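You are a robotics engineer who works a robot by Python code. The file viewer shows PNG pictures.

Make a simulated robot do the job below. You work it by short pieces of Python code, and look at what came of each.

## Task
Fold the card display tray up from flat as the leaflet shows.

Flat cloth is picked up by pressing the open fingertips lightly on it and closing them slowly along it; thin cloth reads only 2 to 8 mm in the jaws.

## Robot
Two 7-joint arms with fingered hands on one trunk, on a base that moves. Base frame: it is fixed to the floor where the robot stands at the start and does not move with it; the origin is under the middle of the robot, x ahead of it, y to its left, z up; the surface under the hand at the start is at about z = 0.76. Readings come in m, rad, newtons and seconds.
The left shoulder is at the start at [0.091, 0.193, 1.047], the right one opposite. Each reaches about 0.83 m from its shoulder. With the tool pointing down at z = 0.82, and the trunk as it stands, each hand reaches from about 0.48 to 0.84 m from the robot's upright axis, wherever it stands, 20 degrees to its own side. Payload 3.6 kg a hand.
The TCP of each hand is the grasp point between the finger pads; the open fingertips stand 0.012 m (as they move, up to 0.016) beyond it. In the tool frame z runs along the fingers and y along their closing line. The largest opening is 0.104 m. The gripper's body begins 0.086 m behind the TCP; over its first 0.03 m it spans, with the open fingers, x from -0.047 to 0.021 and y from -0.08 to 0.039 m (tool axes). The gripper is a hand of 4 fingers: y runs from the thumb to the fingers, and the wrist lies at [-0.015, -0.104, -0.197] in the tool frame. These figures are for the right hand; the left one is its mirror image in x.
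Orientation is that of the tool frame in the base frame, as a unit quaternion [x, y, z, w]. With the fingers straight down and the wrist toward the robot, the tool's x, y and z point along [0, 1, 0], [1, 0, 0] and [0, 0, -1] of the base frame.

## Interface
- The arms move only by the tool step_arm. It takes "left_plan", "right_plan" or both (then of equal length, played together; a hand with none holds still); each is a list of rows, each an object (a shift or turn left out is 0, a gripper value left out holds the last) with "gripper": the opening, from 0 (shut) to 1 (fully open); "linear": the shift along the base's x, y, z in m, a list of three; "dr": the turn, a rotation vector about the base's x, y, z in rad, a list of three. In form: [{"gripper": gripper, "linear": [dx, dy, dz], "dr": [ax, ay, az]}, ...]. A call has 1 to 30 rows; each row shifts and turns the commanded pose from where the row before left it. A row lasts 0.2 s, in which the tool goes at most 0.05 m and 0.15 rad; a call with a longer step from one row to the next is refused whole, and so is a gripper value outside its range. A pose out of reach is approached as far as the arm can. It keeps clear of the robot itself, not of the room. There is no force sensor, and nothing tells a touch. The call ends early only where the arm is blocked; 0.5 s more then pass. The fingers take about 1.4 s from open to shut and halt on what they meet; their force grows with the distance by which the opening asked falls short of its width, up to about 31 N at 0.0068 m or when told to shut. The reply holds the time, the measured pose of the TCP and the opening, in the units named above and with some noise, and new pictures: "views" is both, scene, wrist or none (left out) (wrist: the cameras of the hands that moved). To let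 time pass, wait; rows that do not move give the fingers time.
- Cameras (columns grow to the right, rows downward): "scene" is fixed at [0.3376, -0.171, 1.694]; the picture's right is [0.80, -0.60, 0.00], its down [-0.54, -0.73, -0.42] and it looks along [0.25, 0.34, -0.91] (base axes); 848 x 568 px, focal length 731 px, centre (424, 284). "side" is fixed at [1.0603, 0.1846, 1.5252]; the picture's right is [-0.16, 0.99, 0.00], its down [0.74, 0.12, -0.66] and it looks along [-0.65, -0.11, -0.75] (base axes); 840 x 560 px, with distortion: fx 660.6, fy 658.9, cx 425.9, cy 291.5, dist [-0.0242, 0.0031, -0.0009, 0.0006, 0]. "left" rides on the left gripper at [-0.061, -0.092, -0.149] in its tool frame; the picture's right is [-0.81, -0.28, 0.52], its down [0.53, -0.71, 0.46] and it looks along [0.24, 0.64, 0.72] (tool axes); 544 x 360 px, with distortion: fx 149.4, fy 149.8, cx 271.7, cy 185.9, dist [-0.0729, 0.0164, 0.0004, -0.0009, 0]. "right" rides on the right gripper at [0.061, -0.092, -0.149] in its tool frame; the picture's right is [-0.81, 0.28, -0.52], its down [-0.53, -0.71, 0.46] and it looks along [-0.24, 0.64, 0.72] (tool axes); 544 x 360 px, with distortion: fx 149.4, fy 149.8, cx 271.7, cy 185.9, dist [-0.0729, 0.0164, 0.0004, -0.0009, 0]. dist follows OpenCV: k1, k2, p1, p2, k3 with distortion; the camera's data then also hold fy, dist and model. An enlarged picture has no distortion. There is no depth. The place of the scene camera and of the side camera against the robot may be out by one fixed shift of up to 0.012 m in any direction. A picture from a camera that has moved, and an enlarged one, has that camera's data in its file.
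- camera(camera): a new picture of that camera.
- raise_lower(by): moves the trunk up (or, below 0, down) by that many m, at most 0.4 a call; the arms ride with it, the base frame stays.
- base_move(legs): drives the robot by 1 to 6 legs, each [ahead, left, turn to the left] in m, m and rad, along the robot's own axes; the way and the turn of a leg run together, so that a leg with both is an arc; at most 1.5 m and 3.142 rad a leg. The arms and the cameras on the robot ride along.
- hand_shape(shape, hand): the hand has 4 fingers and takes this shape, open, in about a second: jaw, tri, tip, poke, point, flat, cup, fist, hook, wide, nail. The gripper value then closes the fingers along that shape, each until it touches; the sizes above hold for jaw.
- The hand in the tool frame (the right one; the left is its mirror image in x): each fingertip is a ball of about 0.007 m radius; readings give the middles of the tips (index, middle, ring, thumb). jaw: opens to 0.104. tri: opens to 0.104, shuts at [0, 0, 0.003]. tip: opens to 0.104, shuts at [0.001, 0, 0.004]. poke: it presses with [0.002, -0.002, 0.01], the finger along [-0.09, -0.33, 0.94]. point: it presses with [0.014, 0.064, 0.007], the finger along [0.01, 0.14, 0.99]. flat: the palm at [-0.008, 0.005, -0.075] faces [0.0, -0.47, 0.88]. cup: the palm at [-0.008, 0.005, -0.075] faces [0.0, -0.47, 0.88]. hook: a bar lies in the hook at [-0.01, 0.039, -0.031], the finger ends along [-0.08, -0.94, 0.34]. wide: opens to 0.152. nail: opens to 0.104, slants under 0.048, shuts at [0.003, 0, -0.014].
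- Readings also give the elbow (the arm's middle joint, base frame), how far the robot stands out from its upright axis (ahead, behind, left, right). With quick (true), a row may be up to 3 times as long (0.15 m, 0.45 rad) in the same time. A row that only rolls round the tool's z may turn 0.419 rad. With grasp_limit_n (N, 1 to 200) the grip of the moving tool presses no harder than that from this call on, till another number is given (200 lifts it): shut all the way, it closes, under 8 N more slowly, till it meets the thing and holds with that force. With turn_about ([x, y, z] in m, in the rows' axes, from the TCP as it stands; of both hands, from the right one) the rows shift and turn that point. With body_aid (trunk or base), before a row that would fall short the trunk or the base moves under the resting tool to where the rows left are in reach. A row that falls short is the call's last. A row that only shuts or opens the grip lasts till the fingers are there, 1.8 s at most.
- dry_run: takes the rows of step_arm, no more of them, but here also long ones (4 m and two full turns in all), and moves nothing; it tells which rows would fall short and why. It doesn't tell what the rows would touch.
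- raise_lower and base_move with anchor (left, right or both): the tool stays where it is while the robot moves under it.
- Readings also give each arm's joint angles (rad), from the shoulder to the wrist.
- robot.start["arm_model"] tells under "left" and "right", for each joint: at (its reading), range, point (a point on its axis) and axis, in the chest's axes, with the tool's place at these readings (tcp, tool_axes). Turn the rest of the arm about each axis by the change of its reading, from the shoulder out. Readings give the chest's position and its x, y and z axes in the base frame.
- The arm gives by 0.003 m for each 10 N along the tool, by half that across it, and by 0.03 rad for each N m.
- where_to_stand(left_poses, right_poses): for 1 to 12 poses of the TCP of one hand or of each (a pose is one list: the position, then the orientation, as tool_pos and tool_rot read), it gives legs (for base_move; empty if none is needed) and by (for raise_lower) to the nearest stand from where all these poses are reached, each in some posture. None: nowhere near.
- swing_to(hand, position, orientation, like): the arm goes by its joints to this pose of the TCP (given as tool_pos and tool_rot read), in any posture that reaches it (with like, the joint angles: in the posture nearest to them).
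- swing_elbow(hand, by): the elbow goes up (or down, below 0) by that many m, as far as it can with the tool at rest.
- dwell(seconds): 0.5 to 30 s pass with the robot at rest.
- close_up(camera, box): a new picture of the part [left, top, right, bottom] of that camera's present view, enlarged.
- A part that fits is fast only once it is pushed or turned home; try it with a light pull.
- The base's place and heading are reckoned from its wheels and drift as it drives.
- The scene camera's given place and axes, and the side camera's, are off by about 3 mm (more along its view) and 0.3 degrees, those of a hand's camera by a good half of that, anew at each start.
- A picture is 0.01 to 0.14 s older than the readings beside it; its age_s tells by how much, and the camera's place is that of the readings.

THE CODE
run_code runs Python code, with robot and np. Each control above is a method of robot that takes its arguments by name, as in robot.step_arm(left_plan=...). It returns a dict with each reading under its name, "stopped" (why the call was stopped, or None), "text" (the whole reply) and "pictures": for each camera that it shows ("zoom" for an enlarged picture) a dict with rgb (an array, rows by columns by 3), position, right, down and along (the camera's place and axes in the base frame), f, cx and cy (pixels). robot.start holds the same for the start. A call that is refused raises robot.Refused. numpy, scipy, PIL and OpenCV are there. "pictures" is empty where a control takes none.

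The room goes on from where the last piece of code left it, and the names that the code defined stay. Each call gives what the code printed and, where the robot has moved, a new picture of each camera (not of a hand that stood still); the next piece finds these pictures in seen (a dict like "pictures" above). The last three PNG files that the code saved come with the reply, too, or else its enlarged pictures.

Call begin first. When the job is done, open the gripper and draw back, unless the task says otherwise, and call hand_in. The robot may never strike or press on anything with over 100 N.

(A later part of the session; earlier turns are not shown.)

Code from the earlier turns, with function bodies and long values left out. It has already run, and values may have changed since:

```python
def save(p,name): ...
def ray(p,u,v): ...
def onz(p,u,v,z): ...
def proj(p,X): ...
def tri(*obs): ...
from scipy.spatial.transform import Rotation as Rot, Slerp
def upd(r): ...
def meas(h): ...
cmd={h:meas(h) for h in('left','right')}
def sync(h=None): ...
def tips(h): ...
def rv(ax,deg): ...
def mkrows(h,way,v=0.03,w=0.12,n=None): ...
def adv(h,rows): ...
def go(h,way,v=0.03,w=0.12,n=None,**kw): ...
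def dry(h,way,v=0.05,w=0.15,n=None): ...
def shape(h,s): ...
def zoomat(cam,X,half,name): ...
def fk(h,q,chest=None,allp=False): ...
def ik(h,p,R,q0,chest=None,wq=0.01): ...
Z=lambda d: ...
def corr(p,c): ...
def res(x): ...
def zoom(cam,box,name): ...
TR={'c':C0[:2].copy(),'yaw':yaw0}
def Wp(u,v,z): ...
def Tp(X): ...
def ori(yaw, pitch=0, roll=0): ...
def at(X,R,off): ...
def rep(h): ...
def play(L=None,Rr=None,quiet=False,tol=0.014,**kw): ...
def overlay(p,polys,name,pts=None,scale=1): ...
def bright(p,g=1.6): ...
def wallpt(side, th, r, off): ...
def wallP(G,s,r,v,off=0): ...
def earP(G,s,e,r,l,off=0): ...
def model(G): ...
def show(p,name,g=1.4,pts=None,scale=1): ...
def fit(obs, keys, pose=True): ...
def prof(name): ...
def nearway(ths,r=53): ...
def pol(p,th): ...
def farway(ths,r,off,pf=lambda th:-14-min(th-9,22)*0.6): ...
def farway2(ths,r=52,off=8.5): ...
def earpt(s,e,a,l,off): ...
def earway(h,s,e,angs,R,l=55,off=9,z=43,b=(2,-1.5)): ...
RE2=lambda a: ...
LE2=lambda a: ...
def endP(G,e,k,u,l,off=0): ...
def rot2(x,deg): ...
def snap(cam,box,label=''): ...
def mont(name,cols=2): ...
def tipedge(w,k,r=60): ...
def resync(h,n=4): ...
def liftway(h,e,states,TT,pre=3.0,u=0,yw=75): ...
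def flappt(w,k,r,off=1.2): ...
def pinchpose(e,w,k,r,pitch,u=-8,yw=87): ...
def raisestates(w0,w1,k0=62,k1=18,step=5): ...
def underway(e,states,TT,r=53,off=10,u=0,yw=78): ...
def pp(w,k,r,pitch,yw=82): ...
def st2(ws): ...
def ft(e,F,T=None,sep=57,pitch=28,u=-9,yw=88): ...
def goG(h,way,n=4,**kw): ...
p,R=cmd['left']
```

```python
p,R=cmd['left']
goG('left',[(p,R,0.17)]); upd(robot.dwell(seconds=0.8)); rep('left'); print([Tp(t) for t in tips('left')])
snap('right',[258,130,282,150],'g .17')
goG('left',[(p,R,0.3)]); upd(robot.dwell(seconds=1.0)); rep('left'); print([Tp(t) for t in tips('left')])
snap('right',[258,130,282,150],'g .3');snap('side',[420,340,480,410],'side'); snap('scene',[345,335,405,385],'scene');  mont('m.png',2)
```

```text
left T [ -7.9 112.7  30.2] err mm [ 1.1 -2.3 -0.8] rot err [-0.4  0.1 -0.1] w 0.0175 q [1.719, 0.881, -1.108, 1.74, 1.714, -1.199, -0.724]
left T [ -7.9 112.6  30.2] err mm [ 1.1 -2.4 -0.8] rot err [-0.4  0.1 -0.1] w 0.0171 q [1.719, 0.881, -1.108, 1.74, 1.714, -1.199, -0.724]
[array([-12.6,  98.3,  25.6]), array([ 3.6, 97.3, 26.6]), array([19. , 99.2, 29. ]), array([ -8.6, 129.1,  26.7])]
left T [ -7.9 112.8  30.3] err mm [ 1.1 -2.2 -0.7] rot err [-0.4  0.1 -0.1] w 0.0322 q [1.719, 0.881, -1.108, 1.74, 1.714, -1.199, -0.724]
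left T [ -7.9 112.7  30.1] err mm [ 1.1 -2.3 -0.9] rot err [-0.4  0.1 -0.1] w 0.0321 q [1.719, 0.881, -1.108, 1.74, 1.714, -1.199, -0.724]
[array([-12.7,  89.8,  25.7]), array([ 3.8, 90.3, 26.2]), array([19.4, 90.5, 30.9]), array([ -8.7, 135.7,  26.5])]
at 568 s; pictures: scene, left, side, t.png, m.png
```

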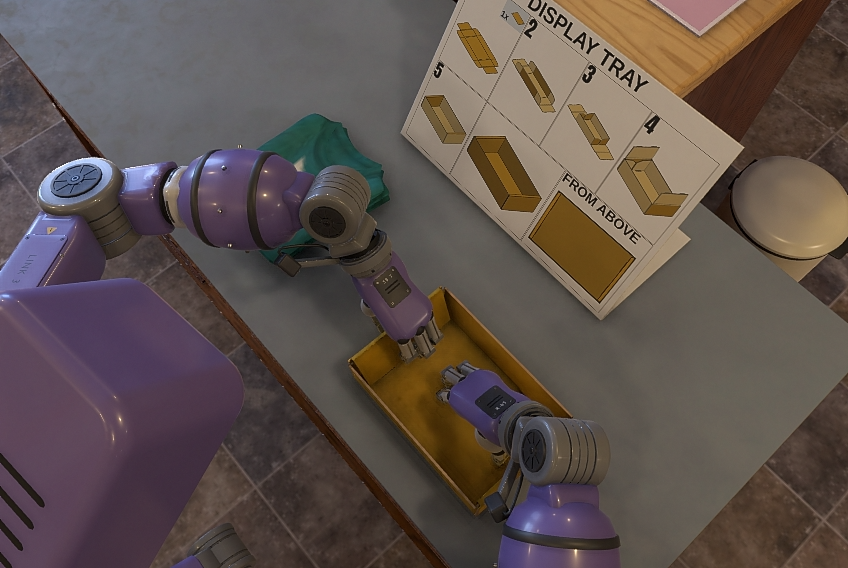

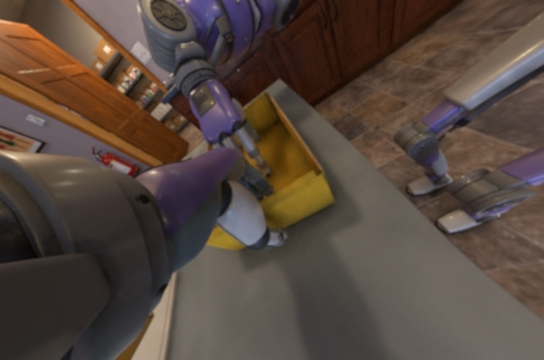

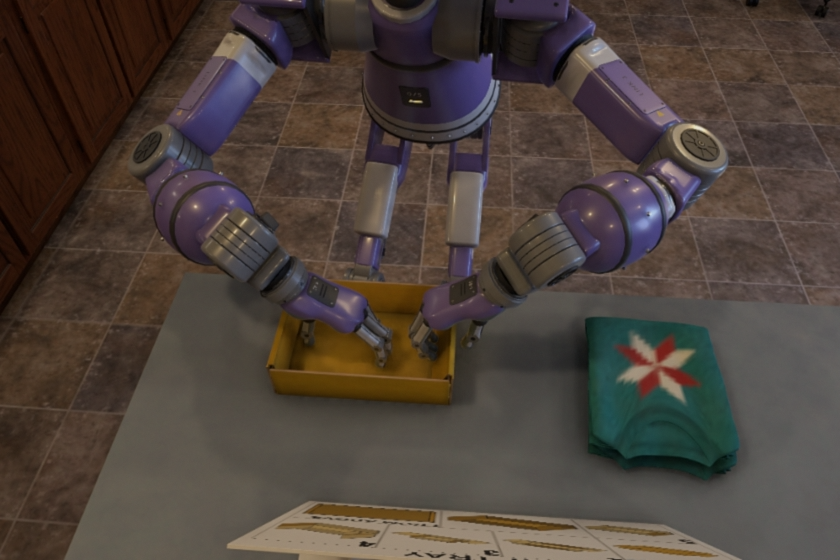

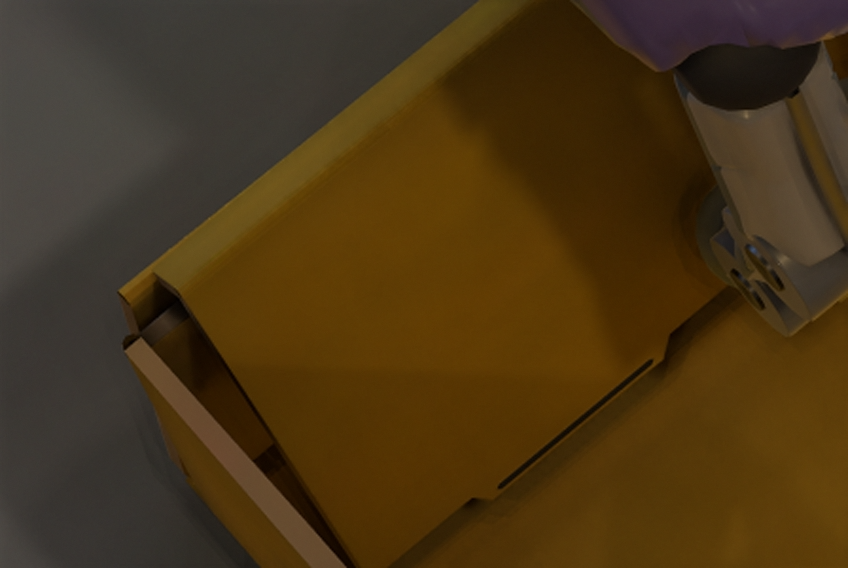

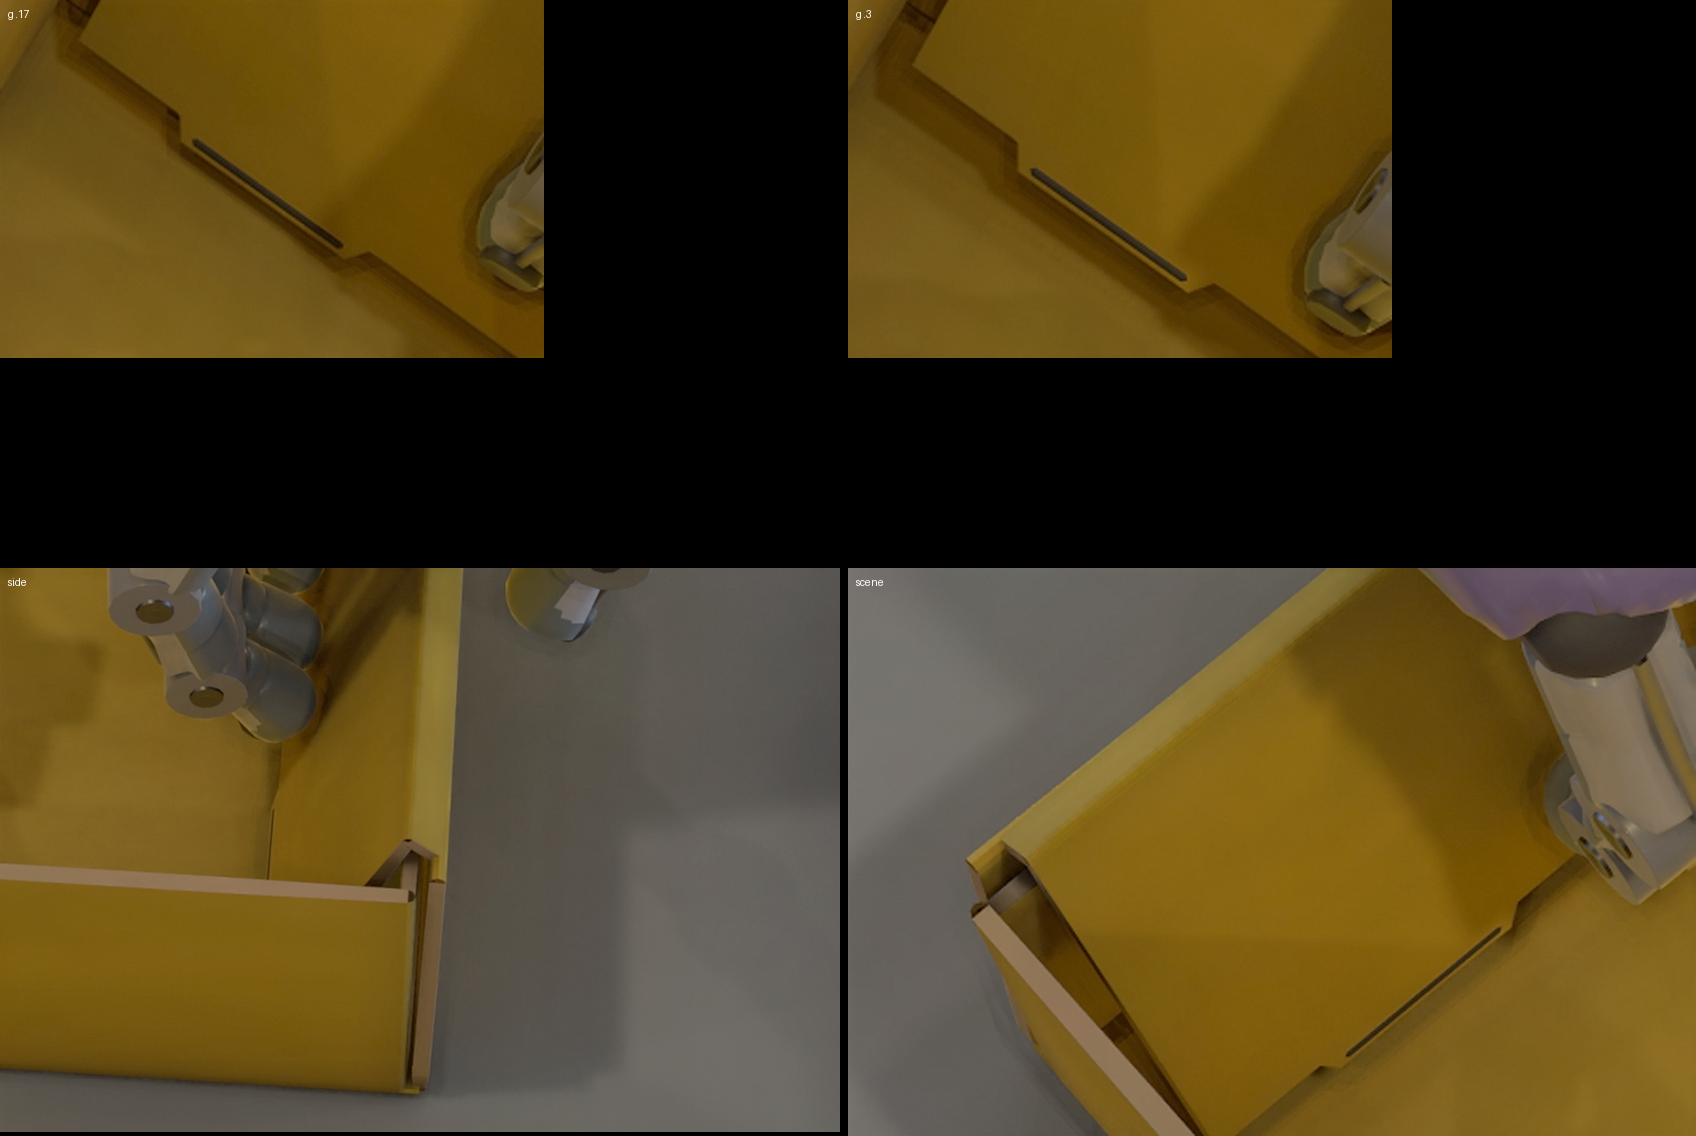

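```python
p,R=cmd['left']
dv=Z(TR['yaw']).apply([0,1,0])
goG('left',[(p+[0,0,-0.001],R,0.2),(p+[0,0,-0.0015]+dv*0.001,R,0.12)],grasp_limit_n=8); upd(robot.dwell(seconds=0.6)); rep('left')
snap('right',[258,130,282,150],'g .12')
p,R=cmd['left']
goG('left',[(p,R,0.0)],grasp_limit_n=8); upd(robot.dwell(seconds=1.2)); rep('left'); print([Tp(t) for t in tips('left')])
snap('right',[258,130,282,150],'g 0');snap('side',[420,340,480,410],'side'); snap('scene',[345,335,405,385],'scene');  mont('m.png',2)
```

```text
left T [ -7.2 115.2  29.5] err mm [ 1.8 -0.7  0. ] rot err [-0.2  0.1  0.1] w 0.0181 q [1.716, 0.883, -1.108, 1.735, 1.716, -1.199, -0.731]
left T [ -7.2 115.1  29.5] err mm [ 1.8 -0.8  0. ] rot err [-0.2  0.1 -0.1] w 0.0176 q [1.716, 0.883, -1.108, 1.737, 1.714, -1.199, -0.731]
left T [ -7.2 115.   29.7] err mm [ 1.8 -0.9  0.2] rot err [-0.4  0.1 -0.1] w 0.0171 q [1.716, 0.883, -1.108, 1.737, 1.716, -1.197, -0.731]
left T [ -7.2 115.1  29.8] err mm [ 1.8 -0.8  0.3] rot err [-0.4  0.1 -0.1] w 0.0162 q [1.716, 0.883, -1.108, 1.737, 1.716, -1.197, -0.731]
[array([-12.4, 102.4,  26.8]), array([  4.1, 101.7,  26.7]), array([20.3, 98.8, 30. ]), array([ -7.1, 125.6,  28.7])]
at 573 s; pictures: scene, left, side, t.png, m.png
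```

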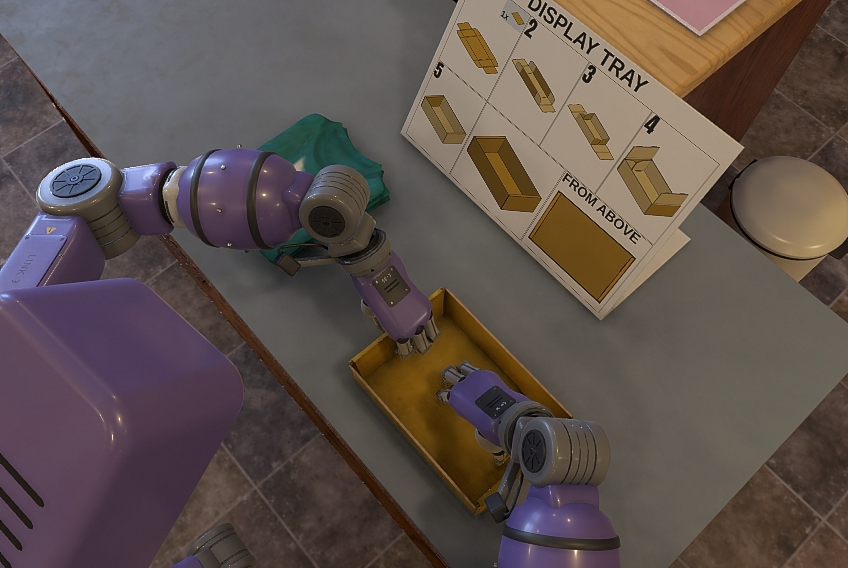

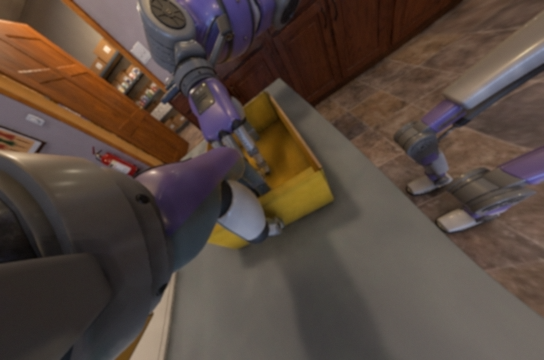

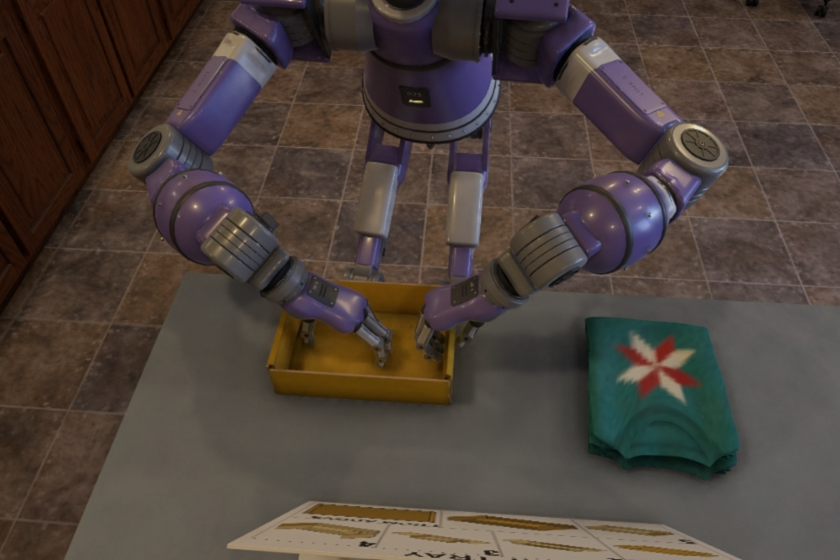

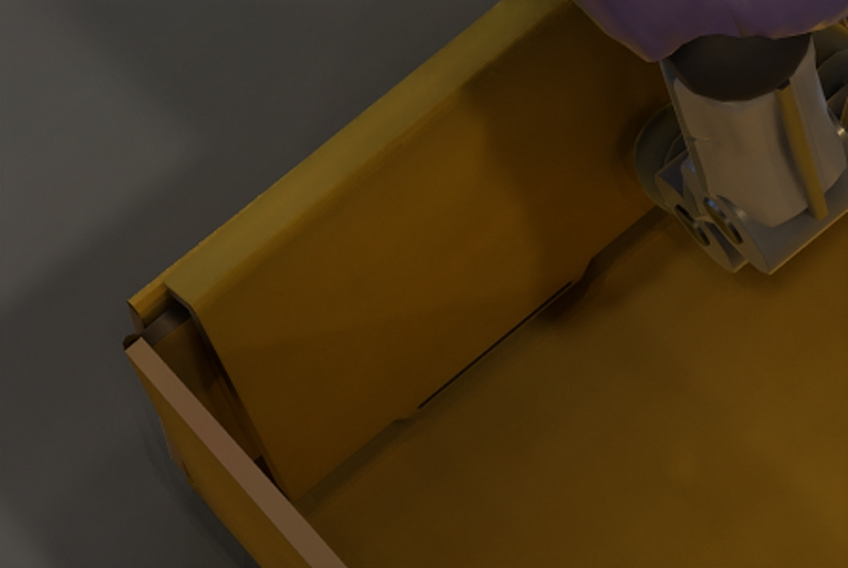

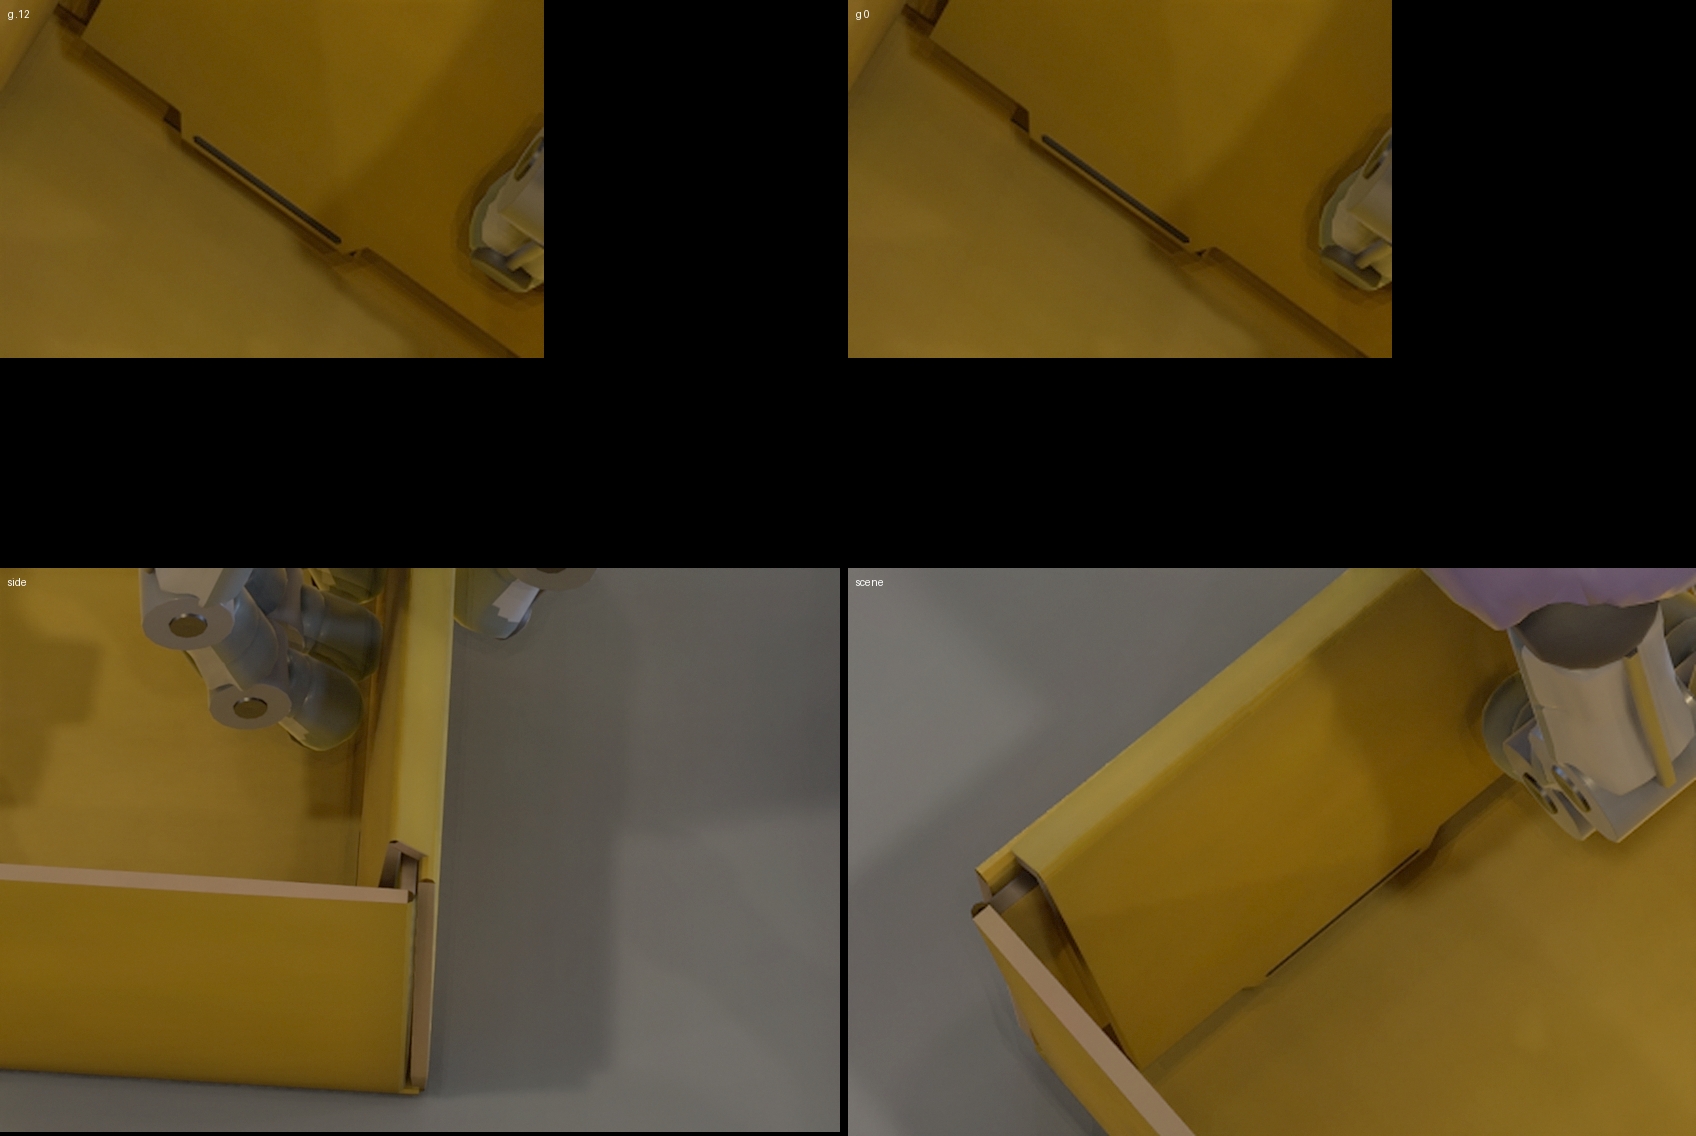

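```python
p,R=cmd['left']
for F in (13,19):
    goG('left',[(p,R,0.0)],grasp_limit_n=F); upd(robot.dwell(seconds=0.8)); rep('left')
    snap('right',[258,130,282,150],'F %d'%F)
print([Tp(t) for t in tips('left')])
snap('side',[420,340,480,410],'side'); snap('scene',[345,335,405,385],'scene');  mont('m.png',2)
```

```text
left T [ -8.6 116.   29.3] err mm [ 0.4  0.  -0.2] rot err [-0.2  0.1 -0.1] w 0.0134 q [1.714, 0.885, -1.108, 1.735, 1.716, -1.199, -0.733]
left T [ -8.6 116.   29.3] err mm [ 0.4  0.  -0.2] rot err [-0.2  0.1 -0.1] w 0.0126 q [1.714, 0.883, -1.108, 1.735, 1.716, -1.199, -0.733]
left T [ -8.8 116.4  29.2] err mm [ 0.2  0.4 -0.3] rot err [-0.2  0.2 -0.1] w 0.0111 q [1.714, 0.885, -1.108, 1.735, 1.716, -1.199, -0.735]
left T [ -8.8 116.4  29.2] err mm [ 0.2  0.4 -0.3] rot err [-0.2  0.2 -0.1] w 0.0111 q [1.714, 0.885, -1.108, 1.735, 1.716, -1.199, -0.735]
[array([-13.9, 106.6,  26.9]), array([  2.3, 104.9,  26.1]), array([ 19.1, 105.1,  30.2]), array([ -8.7, 124.7,  28.3])]
at 577 s; pictures: scene, left, side, t.png, m.png
```

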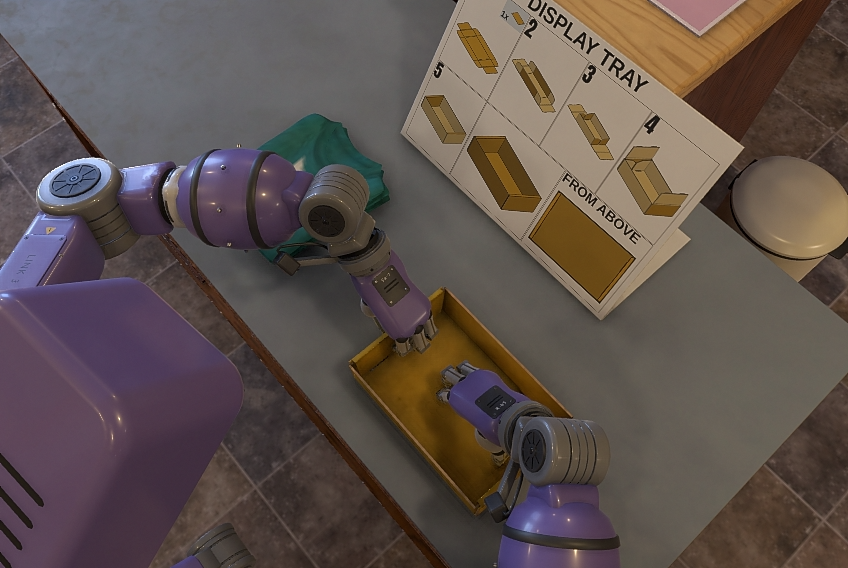

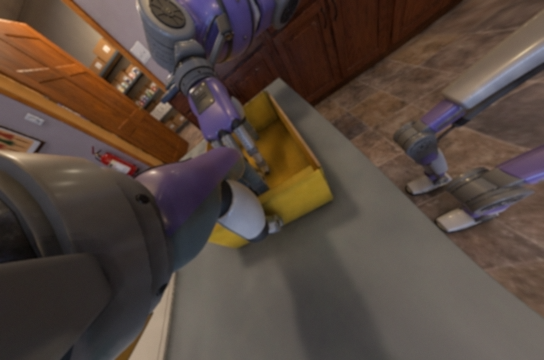

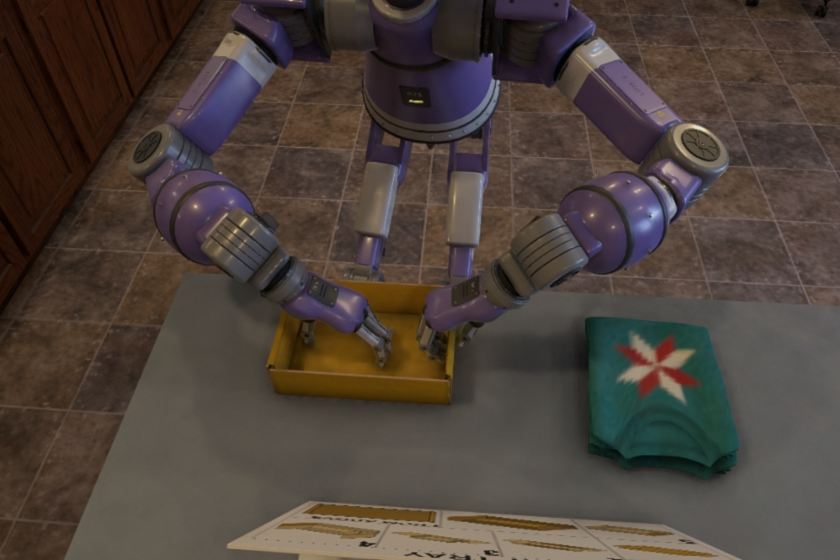

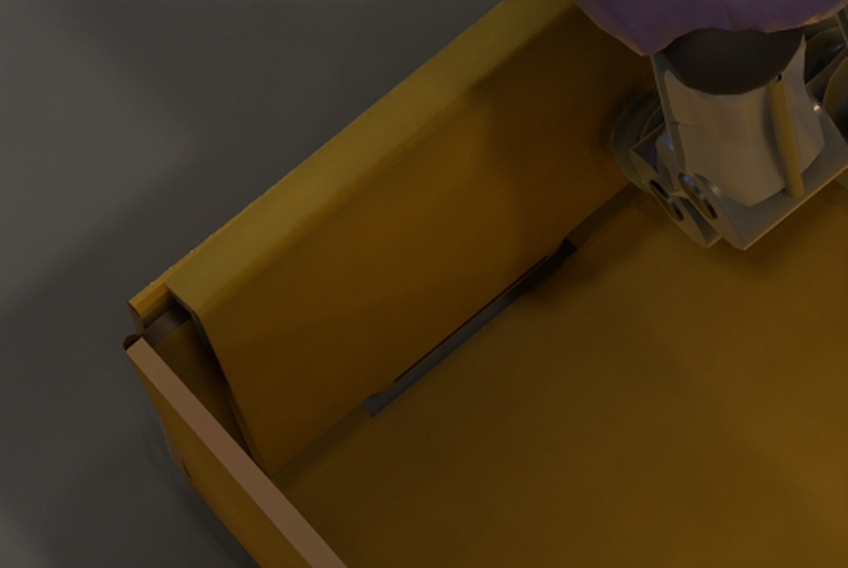

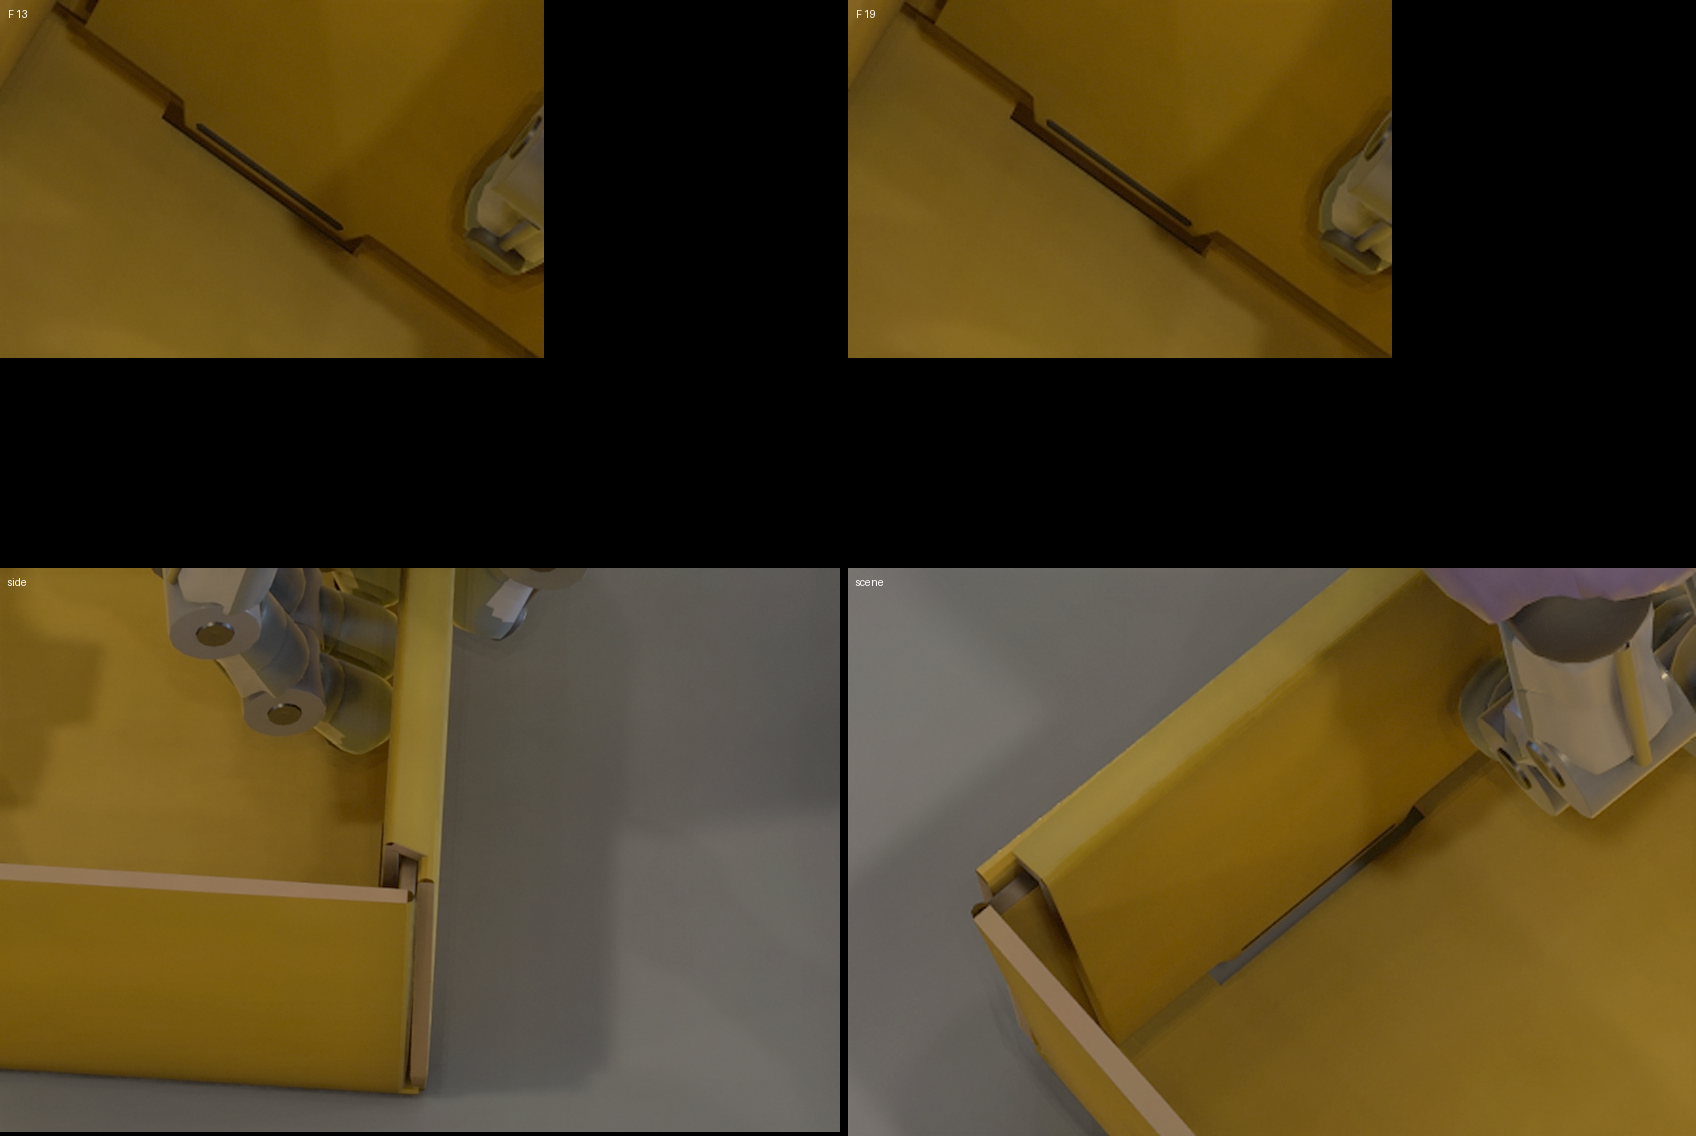

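```python
p,R=cmd['left']
goG('left',[(p,R,0.0)],grasp_limit_n=12); upd(robot.dwell(seconds=0.6)); rep('left')
snap('right',[258,130,282,150],'F 12')
piv=p+R.apply([0,-0.004,0.003])
def rolled(p,R,piv,deg,dz=0):
    Q=Rot.from_rotvec(Z(TR['yaw']).apply([np.radians(deg),0,0]))
    return (piv+Q.apply(p-piv)+[0,0,dz],Q*R)
w=rolled(p,R,piv,8,-0.002)
print('finger dz',(w[0]+w[1].apply([0,0.012,0.003]))[2]-(p+R.apply([0,0.012,0.003]))[2]); print(dry('left',[w],n=1))
go('left',[w],v=.001,w=.015); upd(robot.dwell(seconds=0.6)); rep('left'); print([Tp(t) for t in tips('left')])
snap('right',[258,130,282,150],'roll 8')
snap('side',[420,340,480,410],'side'); snap('scene',[345,335,405,385],'scene');  mont('m.png',2)
```

```text
left T [ -8.7 116.2  29.3] err mm [ 0.3  0.2 -0.2] rot err [-0.2  0.1 -0.1] w 0.0122 q [1.714, 0.885, -1.108, 1.735, 1.716, -1.199, -0.733]
left T [ -8.7 116.2  29.4] err mm [ 0.3  0.2 -0.1] rot err [-0.2  0.1 -0.1] w 0.0122 q [1.714, 0.885, -1.108, 1.735, 1.716, -1.199, -0.733]
finger dz -0.004225413127476707
every row is in reach
left fingertips at the last pose, as now bent (base frame): [[0.509, 0.12, 0.783], [0.526, 0.121, 0.783], [0.543, 0.122, 0.786], [0.512, 0.14, 0.788]]
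left T [ -9.2 115.3  27.9] err mm [-0.2 -0.3  1. ] rot err [-0.3 -0.1  0.2] w 0.0121 q [1.78, 0.831, -1.162, 1.745, 1.606, -1.286, -0.625]
left T [ -9.1 115.3  27.9] err mm [-0.1 -0.3  1. ] rot err [-0.3  0.1  0.3] w 0.0121 q [1.782, 0.829, -1.162, 1.744, 1.607, -1.288, -0.625]
[array([-14.7, 105.4,  23.2]), array([  2. , 105.7,  23.6]), array([ 19.5, 105. ,  25.3]), array([ -8.9, 124.2,  27.4])]
at 582 s; pictures: scene, left, side, t.png, m.png
```

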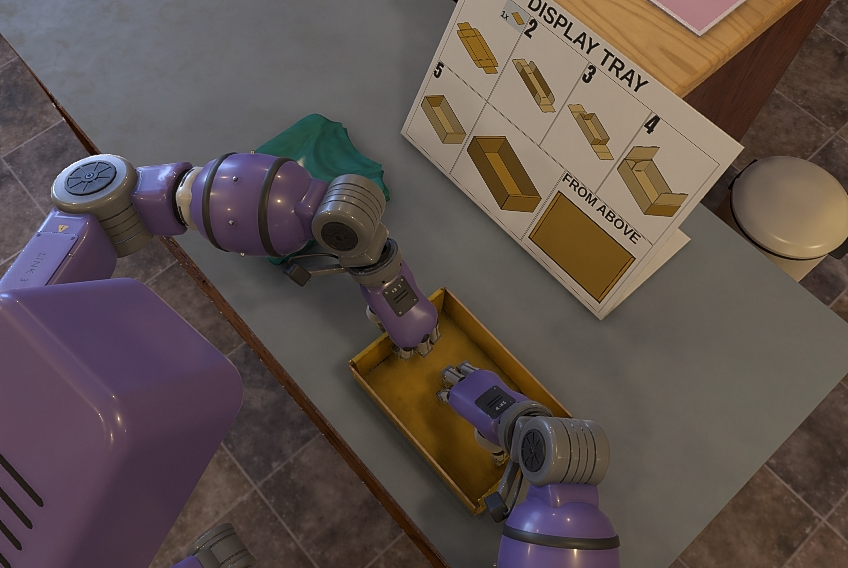

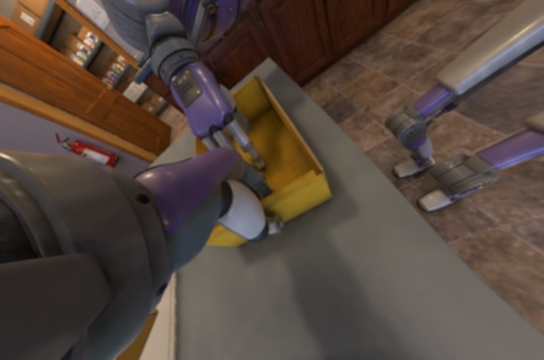

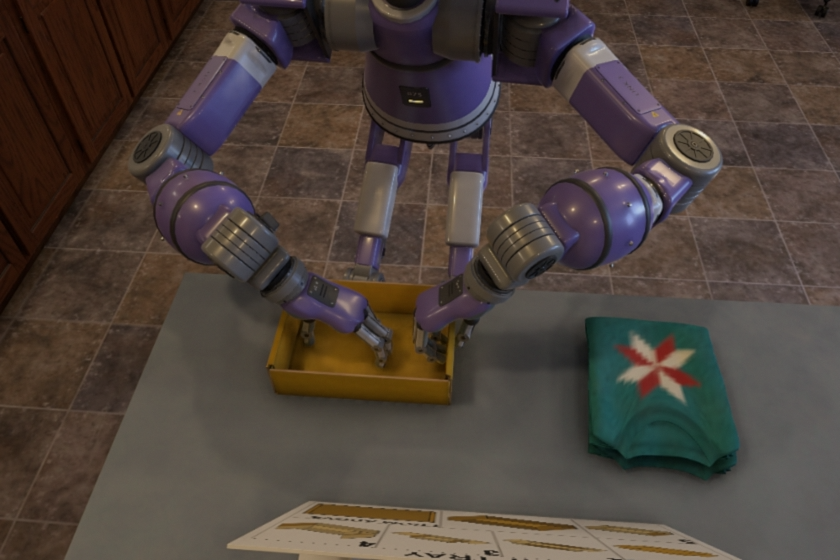

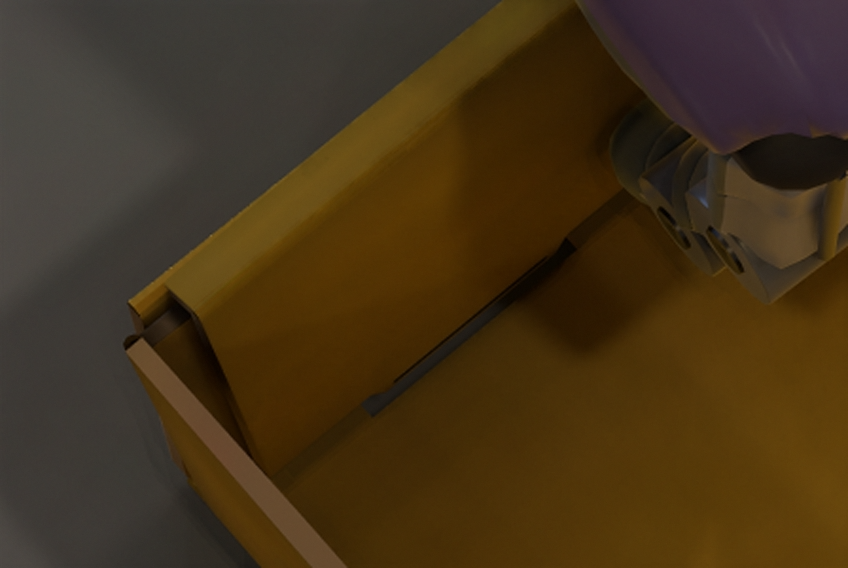

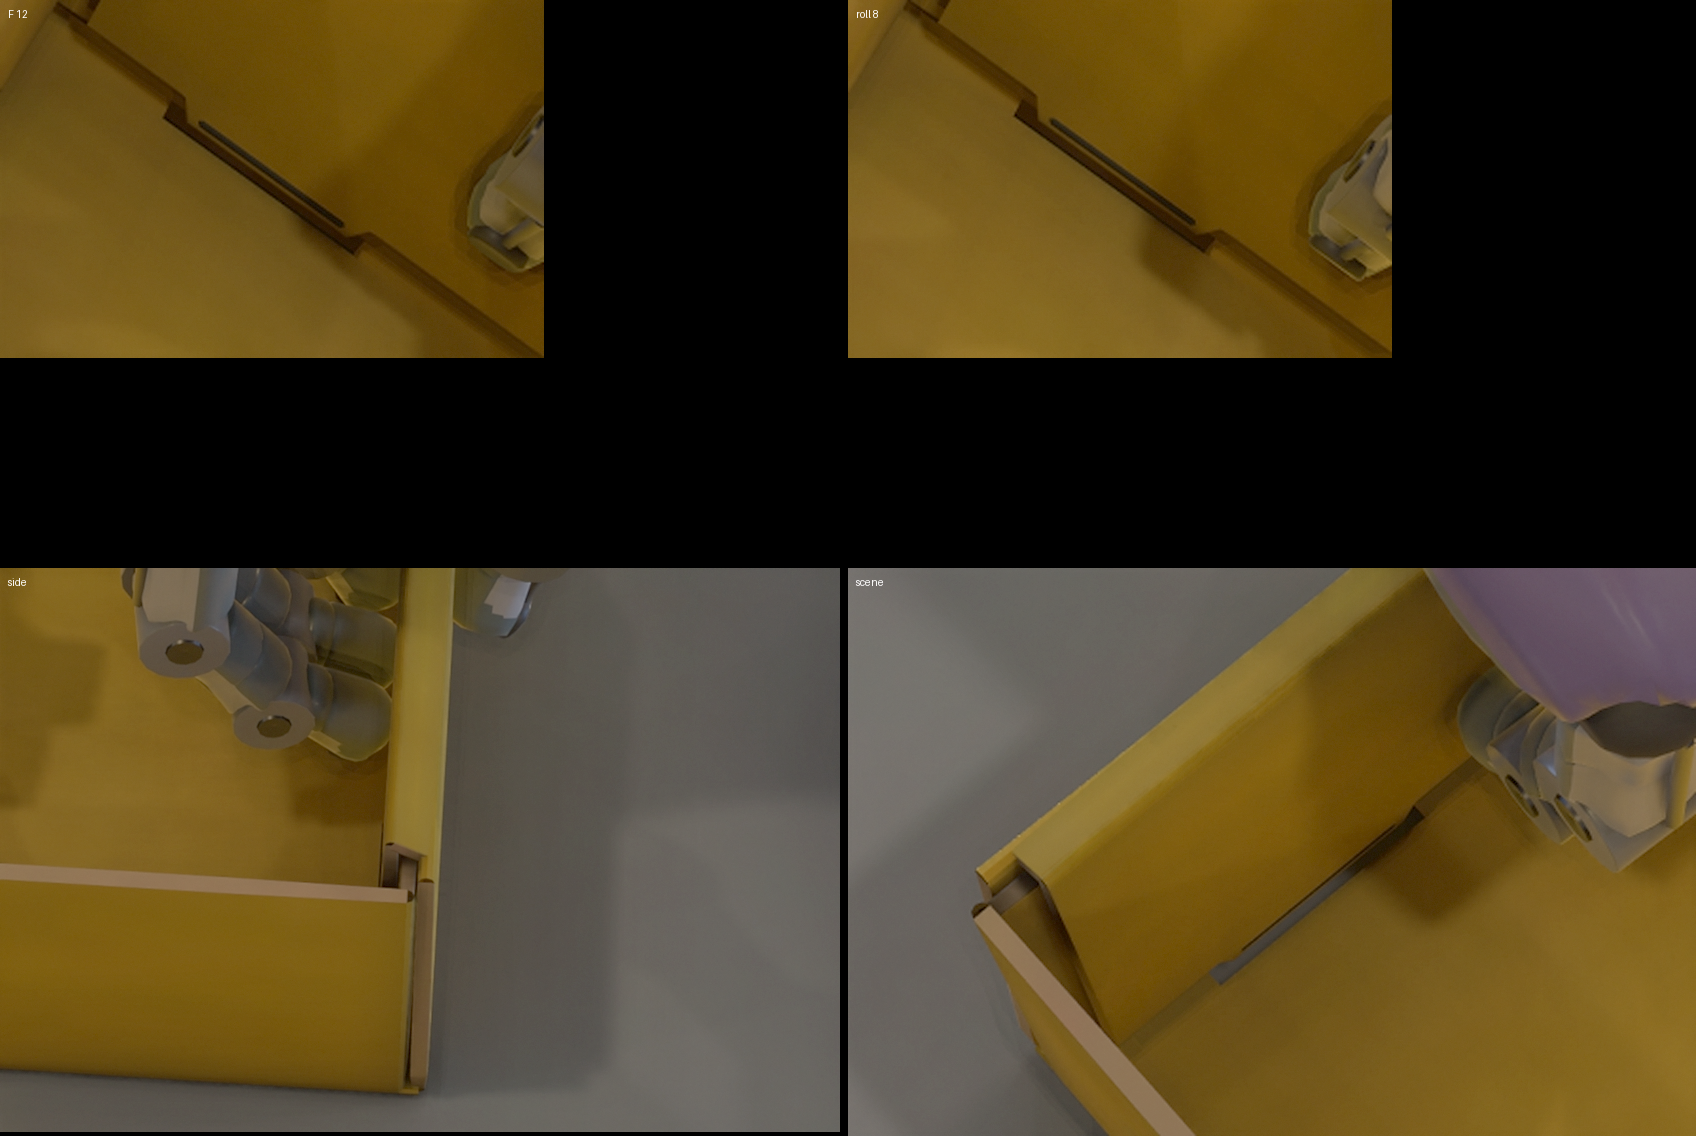

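```python
for F in (9,6):
    p,R=cmd['left']
    go('left',[(p+[0,0,-0.002],R,0.0)],v=.0005,grasp_limit_n=F); upd(robot.dwell(seconds=0.5)); rep('left')
    snap('right',[258,130,282,150],'F %d'%F)
print([Tp(t) for t in tips('left')])
snap('side',[420,340,480,410],'side'); snap('scene',[345,335,405,385],'scene'); snap('side',[255,335,315,405],'side R'); snap('scene',[450,470,510,525],'scene R'); mont('m.png',2)
```

```text
left T [ -8.5 115.7  27.4] err mm [0.5 0.2 2.5] rot err [-0.3 -0.   0.1] w 0.0123 q [1.78, 0.829, -1.162, 1.742, 1.607, -1.288, -0.628]
left T [ -8.3 115.7  26.9] err mm [0.7 0.2 2. ] rot err [-0.3 -0.   0.1] w 0.0127 q [1.778, 0.829, -1.162, 1.74, 1.606, -1.288, -0.628]
left T [ -8.8 115.4  24.9] err mm [ 0.2 -0.2  2. ] rot err [-0.3 -0.1  0.1] w 0.0126 q [1.773, 0.831, -1.164, 1.744, 1.604, -1.281, -0.63]
left T [ -8.8 115.4  24.8] err mm [ 0.2 -0.2  1.9] rot err [-0.3 -0.1  0.1] w 0.0126 q [1.773, 0.831, -1.164, 1.744, 1.604, -1.281, -0.63]
[array([-14. , 103.6,  20.4]), array([  3. , 103.6,  19.5]), array([ 19.7, 104.9,  22.3]), array([ -8.9, 125.4,  23.7])]
at 585 s; pictures: scene, left, side, t.png, m.png
```

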